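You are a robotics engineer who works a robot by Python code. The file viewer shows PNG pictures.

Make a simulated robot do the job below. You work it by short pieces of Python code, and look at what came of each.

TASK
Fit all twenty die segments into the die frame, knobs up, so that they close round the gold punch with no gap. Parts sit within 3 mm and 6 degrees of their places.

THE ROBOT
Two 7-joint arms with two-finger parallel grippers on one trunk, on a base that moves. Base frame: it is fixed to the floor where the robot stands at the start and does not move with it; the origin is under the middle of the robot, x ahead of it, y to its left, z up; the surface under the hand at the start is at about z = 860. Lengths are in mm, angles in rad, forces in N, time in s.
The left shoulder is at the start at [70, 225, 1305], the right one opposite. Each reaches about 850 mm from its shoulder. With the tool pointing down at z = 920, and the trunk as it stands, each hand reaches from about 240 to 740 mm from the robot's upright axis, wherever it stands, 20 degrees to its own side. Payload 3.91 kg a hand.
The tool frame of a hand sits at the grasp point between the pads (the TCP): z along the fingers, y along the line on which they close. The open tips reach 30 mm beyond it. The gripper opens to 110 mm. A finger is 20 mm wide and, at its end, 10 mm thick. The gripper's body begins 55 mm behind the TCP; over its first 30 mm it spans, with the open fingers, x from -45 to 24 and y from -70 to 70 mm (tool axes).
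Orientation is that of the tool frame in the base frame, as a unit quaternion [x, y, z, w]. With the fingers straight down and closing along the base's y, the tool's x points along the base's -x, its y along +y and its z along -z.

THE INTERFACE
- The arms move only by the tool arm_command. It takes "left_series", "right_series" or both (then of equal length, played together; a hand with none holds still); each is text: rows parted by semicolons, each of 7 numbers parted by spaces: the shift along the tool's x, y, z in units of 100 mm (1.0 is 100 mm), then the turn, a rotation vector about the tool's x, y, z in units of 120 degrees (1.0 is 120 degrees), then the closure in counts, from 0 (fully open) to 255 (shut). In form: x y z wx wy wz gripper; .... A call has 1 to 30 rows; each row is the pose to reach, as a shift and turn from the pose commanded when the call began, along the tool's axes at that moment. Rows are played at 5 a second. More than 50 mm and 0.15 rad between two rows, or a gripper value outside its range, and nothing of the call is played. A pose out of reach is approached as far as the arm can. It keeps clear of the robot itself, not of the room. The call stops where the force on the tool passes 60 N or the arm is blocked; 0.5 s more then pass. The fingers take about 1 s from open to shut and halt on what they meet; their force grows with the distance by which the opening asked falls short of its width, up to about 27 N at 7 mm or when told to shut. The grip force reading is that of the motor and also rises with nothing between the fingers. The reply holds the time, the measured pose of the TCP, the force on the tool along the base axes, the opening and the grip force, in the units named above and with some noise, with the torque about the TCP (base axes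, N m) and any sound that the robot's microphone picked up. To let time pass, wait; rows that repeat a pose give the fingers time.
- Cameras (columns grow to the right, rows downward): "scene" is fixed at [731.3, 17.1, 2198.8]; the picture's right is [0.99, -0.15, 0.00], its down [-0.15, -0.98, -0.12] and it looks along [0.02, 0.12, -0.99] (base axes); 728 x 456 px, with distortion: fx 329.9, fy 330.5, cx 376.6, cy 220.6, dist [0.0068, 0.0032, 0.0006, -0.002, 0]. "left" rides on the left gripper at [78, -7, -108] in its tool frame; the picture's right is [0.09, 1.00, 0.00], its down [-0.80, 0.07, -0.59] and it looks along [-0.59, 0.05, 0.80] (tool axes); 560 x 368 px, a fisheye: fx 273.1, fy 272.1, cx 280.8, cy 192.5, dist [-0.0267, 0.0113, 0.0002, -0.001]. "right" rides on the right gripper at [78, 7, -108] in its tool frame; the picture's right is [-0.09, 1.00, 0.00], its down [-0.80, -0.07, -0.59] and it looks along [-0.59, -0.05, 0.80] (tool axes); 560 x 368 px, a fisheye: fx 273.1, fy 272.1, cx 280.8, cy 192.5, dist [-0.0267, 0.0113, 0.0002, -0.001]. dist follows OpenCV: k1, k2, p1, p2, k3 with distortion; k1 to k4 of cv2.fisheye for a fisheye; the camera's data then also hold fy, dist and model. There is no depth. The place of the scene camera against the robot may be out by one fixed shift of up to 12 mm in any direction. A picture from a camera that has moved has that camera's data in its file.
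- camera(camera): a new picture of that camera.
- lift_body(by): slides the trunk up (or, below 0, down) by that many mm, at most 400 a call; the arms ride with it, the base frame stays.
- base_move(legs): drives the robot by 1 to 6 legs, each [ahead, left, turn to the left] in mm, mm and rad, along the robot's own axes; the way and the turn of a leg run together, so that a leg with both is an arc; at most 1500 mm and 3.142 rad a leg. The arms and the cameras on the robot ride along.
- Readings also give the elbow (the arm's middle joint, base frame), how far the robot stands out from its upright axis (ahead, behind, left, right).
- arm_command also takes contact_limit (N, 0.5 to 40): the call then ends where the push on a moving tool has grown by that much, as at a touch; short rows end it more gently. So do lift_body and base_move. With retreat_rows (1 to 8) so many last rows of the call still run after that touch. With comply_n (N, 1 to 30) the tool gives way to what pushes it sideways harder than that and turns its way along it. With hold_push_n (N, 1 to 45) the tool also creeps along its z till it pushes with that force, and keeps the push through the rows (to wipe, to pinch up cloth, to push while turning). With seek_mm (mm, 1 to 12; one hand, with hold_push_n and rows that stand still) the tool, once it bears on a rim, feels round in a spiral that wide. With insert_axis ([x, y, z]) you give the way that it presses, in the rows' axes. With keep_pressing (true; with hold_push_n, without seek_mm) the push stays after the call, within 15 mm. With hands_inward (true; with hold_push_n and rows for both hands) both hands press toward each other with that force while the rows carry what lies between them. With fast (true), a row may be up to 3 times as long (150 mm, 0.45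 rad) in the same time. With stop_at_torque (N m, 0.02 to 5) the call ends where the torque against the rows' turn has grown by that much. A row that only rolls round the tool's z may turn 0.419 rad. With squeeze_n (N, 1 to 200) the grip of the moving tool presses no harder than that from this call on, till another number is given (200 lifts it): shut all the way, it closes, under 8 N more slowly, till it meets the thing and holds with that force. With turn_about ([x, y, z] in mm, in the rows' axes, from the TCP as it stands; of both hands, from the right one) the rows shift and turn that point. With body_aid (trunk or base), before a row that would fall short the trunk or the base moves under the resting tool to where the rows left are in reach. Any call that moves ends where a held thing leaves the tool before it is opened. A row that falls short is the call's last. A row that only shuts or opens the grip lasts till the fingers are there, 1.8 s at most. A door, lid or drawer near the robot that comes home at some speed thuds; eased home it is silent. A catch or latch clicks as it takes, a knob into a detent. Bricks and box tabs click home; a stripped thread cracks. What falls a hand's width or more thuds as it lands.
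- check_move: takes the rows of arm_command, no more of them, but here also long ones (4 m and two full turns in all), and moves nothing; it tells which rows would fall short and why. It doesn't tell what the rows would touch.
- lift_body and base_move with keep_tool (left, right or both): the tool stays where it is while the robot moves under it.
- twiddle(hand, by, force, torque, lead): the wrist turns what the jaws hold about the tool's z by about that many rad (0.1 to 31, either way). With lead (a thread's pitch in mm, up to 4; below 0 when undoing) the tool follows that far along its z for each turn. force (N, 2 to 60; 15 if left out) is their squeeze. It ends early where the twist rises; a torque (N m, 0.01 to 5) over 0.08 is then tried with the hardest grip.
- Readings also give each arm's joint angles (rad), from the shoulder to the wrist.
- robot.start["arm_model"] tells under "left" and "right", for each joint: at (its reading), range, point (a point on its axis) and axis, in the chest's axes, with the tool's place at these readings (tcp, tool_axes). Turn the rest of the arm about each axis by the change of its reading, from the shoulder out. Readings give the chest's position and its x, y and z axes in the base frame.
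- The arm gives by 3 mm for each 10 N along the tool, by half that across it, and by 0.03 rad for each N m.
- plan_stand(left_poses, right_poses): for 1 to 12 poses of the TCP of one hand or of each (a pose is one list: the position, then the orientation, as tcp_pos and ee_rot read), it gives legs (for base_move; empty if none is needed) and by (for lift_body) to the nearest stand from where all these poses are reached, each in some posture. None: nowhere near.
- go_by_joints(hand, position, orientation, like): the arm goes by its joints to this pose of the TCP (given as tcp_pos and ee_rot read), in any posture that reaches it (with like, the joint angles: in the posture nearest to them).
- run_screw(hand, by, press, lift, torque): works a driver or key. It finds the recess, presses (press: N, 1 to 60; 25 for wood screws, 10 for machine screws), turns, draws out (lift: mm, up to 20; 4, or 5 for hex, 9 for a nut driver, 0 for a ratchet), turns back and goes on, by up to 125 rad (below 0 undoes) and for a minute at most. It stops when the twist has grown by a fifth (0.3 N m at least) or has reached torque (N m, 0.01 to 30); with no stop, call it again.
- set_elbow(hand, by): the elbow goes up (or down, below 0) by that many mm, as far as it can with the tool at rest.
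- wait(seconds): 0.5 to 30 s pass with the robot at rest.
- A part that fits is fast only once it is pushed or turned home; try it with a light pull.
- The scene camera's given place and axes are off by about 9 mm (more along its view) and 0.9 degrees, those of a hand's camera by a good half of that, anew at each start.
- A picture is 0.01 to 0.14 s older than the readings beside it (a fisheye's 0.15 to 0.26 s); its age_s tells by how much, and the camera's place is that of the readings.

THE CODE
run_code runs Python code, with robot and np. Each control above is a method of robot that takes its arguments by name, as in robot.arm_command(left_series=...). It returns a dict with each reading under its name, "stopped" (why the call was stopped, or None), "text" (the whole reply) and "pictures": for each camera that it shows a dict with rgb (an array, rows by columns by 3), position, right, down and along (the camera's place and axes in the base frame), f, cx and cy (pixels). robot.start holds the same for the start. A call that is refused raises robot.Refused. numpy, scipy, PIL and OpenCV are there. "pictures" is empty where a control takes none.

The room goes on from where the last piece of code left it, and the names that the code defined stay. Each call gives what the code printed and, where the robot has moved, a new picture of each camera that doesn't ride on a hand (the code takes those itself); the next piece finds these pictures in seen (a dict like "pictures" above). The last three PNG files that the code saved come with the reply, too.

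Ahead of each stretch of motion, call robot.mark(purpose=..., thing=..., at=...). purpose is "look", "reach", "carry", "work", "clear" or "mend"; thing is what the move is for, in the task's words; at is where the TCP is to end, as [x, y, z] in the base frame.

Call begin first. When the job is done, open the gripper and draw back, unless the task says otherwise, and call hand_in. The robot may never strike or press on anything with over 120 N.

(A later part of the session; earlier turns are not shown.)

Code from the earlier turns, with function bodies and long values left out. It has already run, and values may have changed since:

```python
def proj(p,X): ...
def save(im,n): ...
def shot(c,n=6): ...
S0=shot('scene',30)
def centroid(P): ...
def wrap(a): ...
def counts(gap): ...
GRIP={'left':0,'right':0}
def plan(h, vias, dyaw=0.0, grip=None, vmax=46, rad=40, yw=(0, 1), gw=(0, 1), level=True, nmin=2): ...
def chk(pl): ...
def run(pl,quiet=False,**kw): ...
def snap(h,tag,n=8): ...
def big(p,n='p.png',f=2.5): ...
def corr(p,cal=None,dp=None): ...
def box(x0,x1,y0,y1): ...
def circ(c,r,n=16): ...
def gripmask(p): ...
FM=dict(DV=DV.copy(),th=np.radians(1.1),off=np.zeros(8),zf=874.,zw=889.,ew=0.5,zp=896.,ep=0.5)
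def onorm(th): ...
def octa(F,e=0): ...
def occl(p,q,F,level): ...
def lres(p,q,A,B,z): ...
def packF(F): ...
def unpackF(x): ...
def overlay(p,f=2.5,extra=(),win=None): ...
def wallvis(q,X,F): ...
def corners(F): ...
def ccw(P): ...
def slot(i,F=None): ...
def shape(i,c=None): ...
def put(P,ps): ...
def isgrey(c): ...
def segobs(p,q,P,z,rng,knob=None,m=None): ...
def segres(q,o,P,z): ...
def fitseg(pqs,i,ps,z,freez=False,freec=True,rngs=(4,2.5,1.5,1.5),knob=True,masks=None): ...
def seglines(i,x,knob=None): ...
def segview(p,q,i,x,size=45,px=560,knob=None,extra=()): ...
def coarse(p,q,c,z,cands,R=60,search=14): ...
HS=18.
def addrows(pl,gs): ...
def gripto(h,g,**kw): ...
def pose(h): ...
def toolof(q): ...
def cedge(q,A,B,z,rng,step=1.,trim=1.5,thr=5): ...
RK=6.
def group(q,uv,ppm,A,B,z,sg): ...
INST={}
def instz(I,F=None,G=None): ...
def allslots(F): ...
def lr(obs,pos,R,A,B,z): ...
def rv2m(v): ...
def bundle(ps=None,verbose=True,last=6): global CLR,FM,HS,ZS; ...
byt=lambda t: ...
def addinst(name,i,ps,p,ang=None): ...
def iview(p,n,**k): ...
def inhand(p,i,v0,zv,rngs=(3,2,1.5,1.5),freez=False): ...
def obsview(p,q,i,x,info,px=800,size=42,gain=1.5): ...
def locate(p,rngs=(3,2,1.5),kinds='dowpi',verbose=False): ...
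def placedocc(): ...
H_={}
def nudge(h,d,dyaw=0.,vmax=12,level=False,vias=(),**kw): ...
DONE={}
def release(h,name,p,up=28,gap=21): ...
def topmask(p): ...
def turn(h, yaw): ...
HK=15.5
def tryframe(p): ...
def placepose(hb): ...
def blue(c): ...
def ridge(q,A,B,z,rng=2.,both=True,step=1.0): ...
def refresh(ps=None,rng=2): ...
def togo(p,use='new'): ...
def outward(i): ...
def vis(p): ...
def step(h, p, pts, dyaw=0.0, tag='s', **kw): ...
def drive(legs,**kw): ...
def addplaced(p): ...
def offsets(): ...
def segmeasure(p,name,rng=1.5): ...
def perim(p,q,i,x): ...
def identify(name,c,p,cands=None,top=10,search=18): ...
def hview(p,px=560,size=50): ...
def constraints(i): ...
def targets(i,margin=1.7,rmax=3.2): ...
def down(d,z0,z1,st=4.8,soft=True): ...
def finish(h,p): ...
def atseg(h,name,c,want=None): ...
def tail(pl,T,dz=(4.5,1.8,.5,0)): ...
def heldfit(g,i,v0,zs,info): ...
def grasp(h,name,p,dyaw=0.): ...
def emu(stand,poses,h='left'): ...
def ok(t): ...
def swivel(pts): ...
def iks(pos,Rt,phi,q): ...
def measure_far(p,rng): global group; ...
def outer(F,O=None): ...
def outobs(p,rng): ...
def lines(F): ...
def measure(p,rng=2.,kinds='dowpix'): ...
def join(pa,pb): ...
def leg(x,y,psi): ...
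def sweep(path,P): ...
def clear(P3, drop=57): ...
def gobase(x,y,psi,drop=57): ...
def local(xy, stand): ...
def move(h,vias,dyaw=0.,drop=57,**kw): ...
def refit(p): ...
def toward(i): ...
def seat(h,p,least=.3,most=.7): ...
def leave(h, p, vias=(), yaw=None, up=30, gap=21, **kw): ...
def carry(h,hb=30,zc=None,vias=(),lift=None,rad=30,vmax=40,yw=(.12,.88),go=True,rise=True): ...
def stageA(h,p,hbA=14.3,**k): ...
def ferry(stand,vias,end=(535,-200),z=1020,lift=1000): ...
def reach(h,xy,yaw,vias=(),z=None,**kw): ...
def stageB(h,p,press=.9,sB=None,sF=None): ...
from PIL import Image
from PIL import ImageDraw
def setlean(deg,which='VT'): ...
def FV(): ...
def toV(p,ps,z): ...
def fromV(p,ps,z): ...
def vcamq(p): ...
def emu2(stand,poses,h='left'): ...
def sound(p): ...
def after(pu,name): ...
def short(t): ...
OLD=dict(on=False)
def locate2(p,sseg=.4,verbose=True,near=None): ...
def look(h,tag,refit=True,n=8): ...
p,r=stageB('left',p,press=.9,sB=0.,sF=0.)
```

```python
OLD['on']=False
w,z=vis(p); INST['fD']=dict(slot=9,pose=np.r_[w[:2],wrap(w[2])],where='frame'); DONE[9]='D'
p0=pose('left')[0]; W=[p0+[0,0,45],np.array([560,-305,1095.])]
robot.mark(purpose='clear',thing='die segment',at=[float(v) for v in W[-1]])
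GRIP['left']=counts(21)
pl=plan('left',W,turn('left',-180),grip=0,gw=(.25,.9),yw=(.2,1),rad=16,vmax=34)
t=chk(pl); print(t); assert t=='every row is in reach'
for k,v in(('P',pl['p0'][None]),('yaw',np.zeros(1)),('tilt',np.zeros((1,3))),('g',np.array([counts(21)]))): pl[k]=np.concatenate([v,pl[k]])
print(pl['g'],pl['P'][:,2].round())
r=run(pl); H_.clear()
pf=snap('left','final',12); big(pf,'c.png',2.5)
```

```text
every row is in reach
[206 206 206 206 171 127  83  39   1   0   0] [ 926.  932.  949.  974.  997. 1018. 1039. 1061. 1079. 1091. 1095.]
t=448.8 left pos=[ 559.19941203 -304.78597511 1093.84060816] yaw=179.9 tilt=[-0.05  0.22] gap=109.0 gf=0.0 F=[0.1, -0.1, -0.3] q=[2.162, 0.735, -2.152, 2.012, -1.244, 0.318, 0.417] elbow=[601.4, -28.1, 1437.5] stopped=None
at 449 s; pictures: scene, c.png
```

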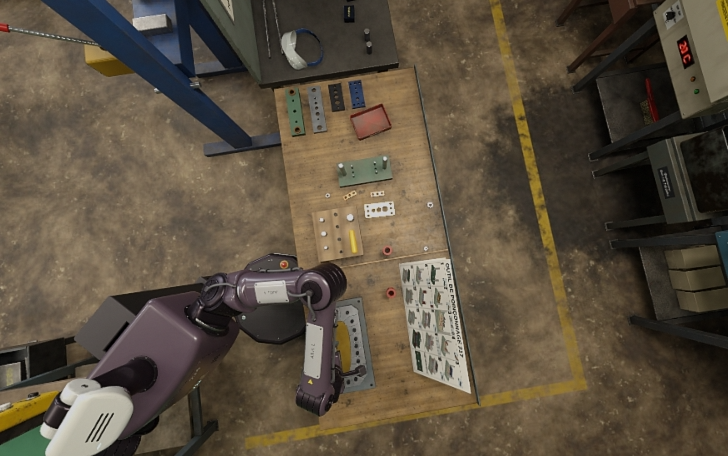

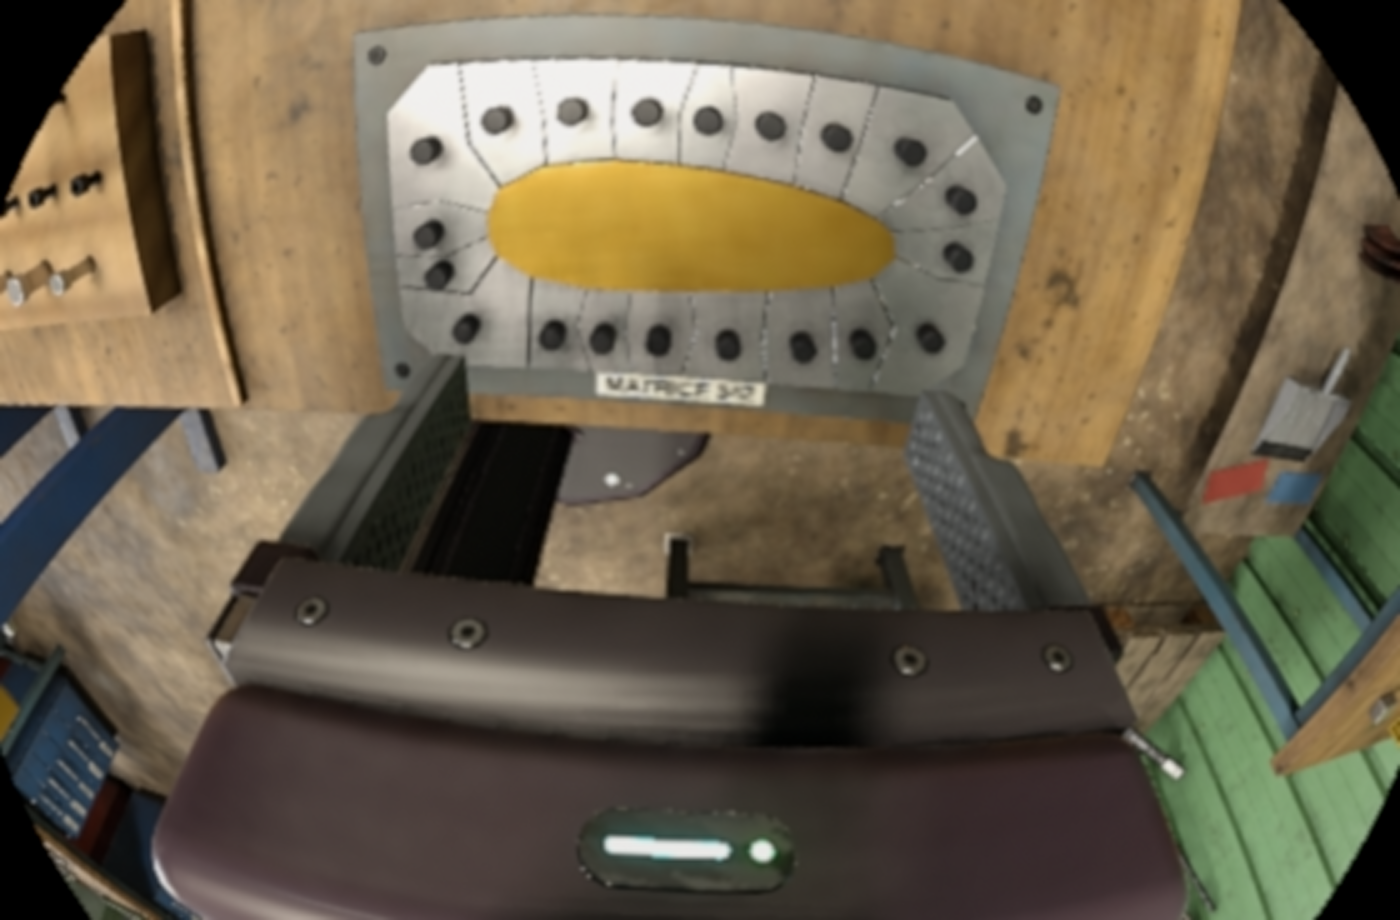

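```python
pf['sig']=np.r_[2,2,2,.003,.003,.003]; pf['occ']=placedocc(); print(locate(pf,(4,3,2,1.5))); locate2(pf,verbose=False)
q=corr(pf); z=FM['zf']+HS
im=Image.fromarray(np.clip(pf['rgb'],0,255).astype(np.uint8)).resize((560*5,368*5),Image.BICUBIC); d=ImageDraw.Draw(im)
res={}
for i in range(20):
    c=centroid(slot(i)); I=[v for v in INST.values() if v['where']=='frame' and not v.get('old') and v['slot']==i][0]
    x,fi=fitseg([(pf,q)],i,I['pose'],z,freec=False,rngs=(1.5,1.5),masks=[topmask(pf)])
    res[i]=(DONE[i],(x[:2]-c).round(1).tolist(),round(float(np.degrees(wrap(x[2]))),1),fi['n'],round(fi['inl'],2))
    K=circ(c,RK); d.line([tuple(u*5+2) for u in proj(q,np.c_[np.vstack([K,K[:1]]),np.full(len(K)+1,z+HK)])],fill='lime')
    for u in proj(q,np.c_[slot(i),np.full(len(slot(i)),z)]): d.ellipse([*(u*5),*(u*5+4)],fill='red')
for i in res: print(i,res[i])
im.crop((680,0,2160,880)).save('a.png')
sc=shot('scene',6); s0=S0 if 'rgb' in S0 else S0['scene']
A=np.clip(s0['rgb'],0,255).astype(np.uint8); B=np.clip(sc['rgb'],0,255).astype(np.uint8)
Image.fromarray(np.hstack([A[0:440,240:500],B[0:440,240:500]])).resize((1300,1100),Image.LANCZOS).save('b.png')
```

```text
{'n': 48, 'mad': 0.7, 'dp': array([ 2.88, -1.76, -1.71]), 'dr': array([0.01, 0.31, 0.36])}
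0 ('N', [0.4, 0.3], -0.0, 126, 0.99)
1 ('E', [0.3, 0.1], 0.2, 102, 1.0)
2 ('A', [0.1, 0.2], 0.0, 100, 1.0)
3 ('T', [0.2, 0.6], -0.2, 76, 1.0)
4 ('F', [0.0, -0.3], 2.5, 112, 0.91)
5 ('J', [-0.4, 0.0], 3.0, 116, 0.85)
6 ('H', [-0.3, -0.1], 1.0, 144, 0.81)
7 ('C', [1.1, 0.9], -1.4, 117, 0.88)
8 ('I', [-0.1, -0.0], 0.5, 84, 0.81)
9 ('D', [1.2, -0.6], -0.3, 168, 0.84)
10 ('K', [0.5, 0.8], 0.1, 85, 0.92)
11 ('R', [0.5, 0.1], 0.3, 96, 0.86)
12 ('B', [0.4, -0.1], 0.2, 106, 0.87)
13 ('M', [0.5, -1.0], -0.4, 84, 0.94)
14 ('O', [0.3, -1.7], -0.4, 72, 0.97)
15 ('S', [1.1, 0.6], -0.8, 94, 0.99)
16 ('L', [0.3, 0.0], -0.5, 140, 1.0)
17 ('G', [0.1, -0.3], -0.8, 71, 0.7)
18 ('Q', [0.6, -0.7], -4.0, 55, 0.98)
19 ('P', [0.5, -0.5], 0.4, 173, 0.91)
at 449 s; pictures: a.png, b.png
```

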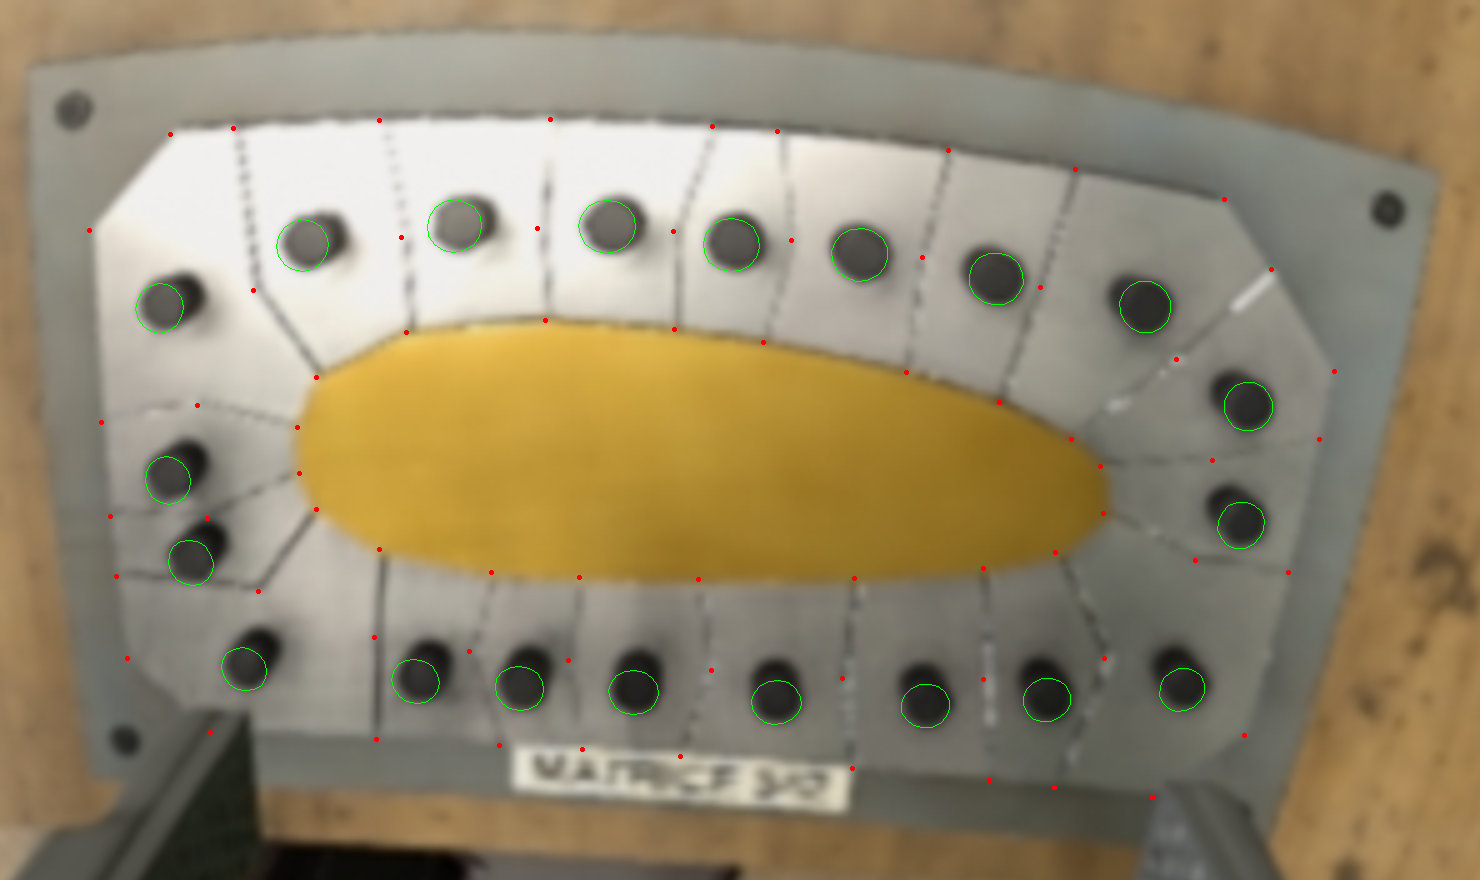

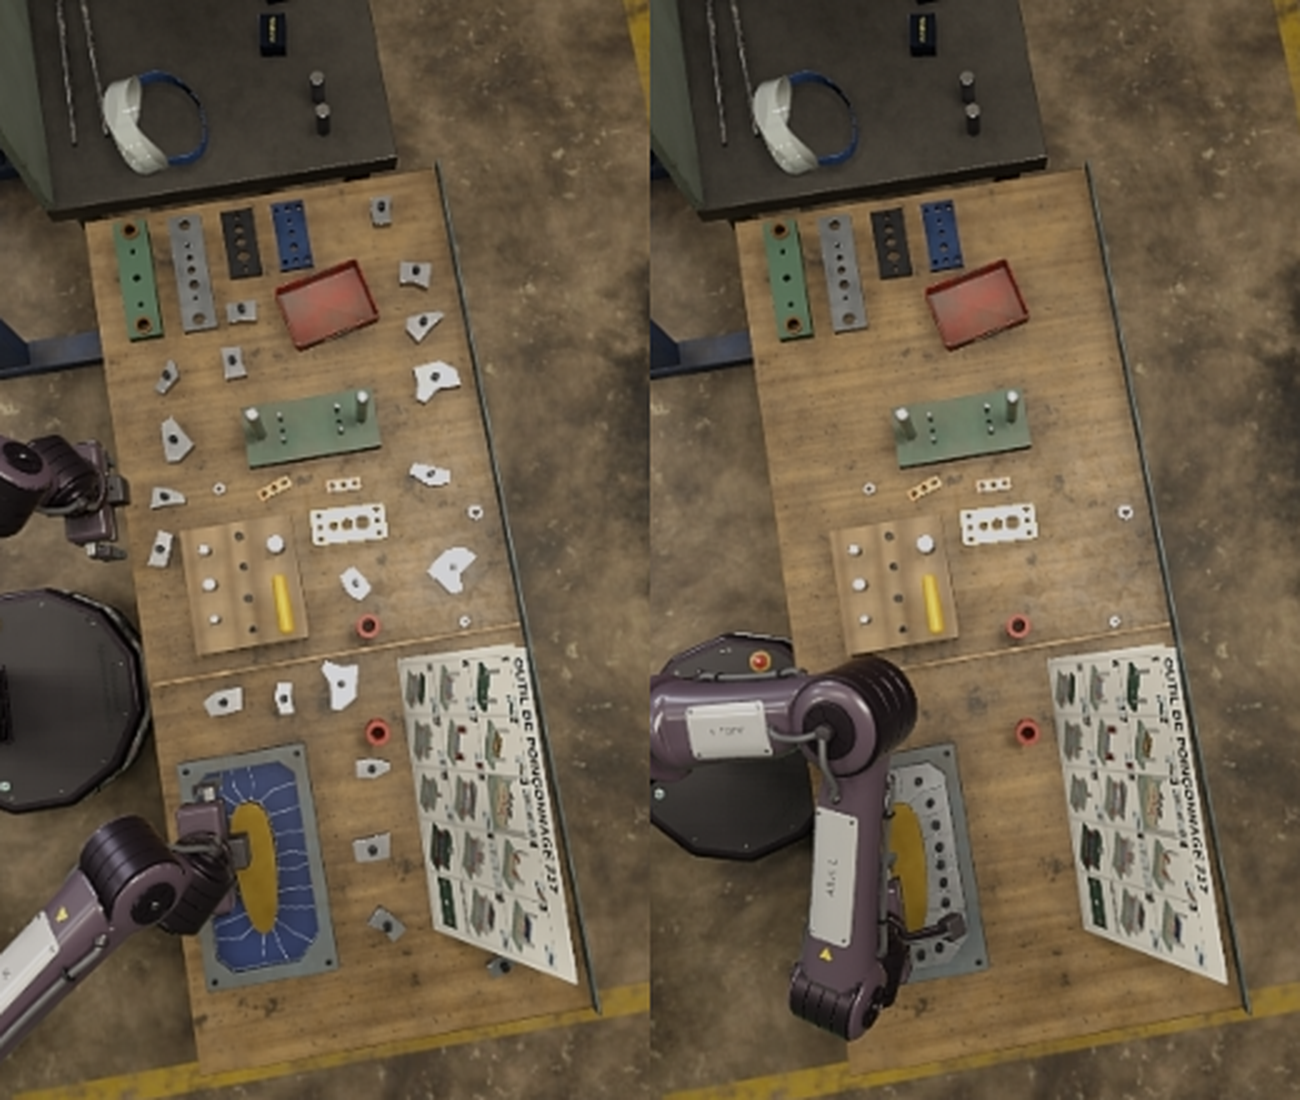

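Request:
hand_in()

```text
Handed in.
```

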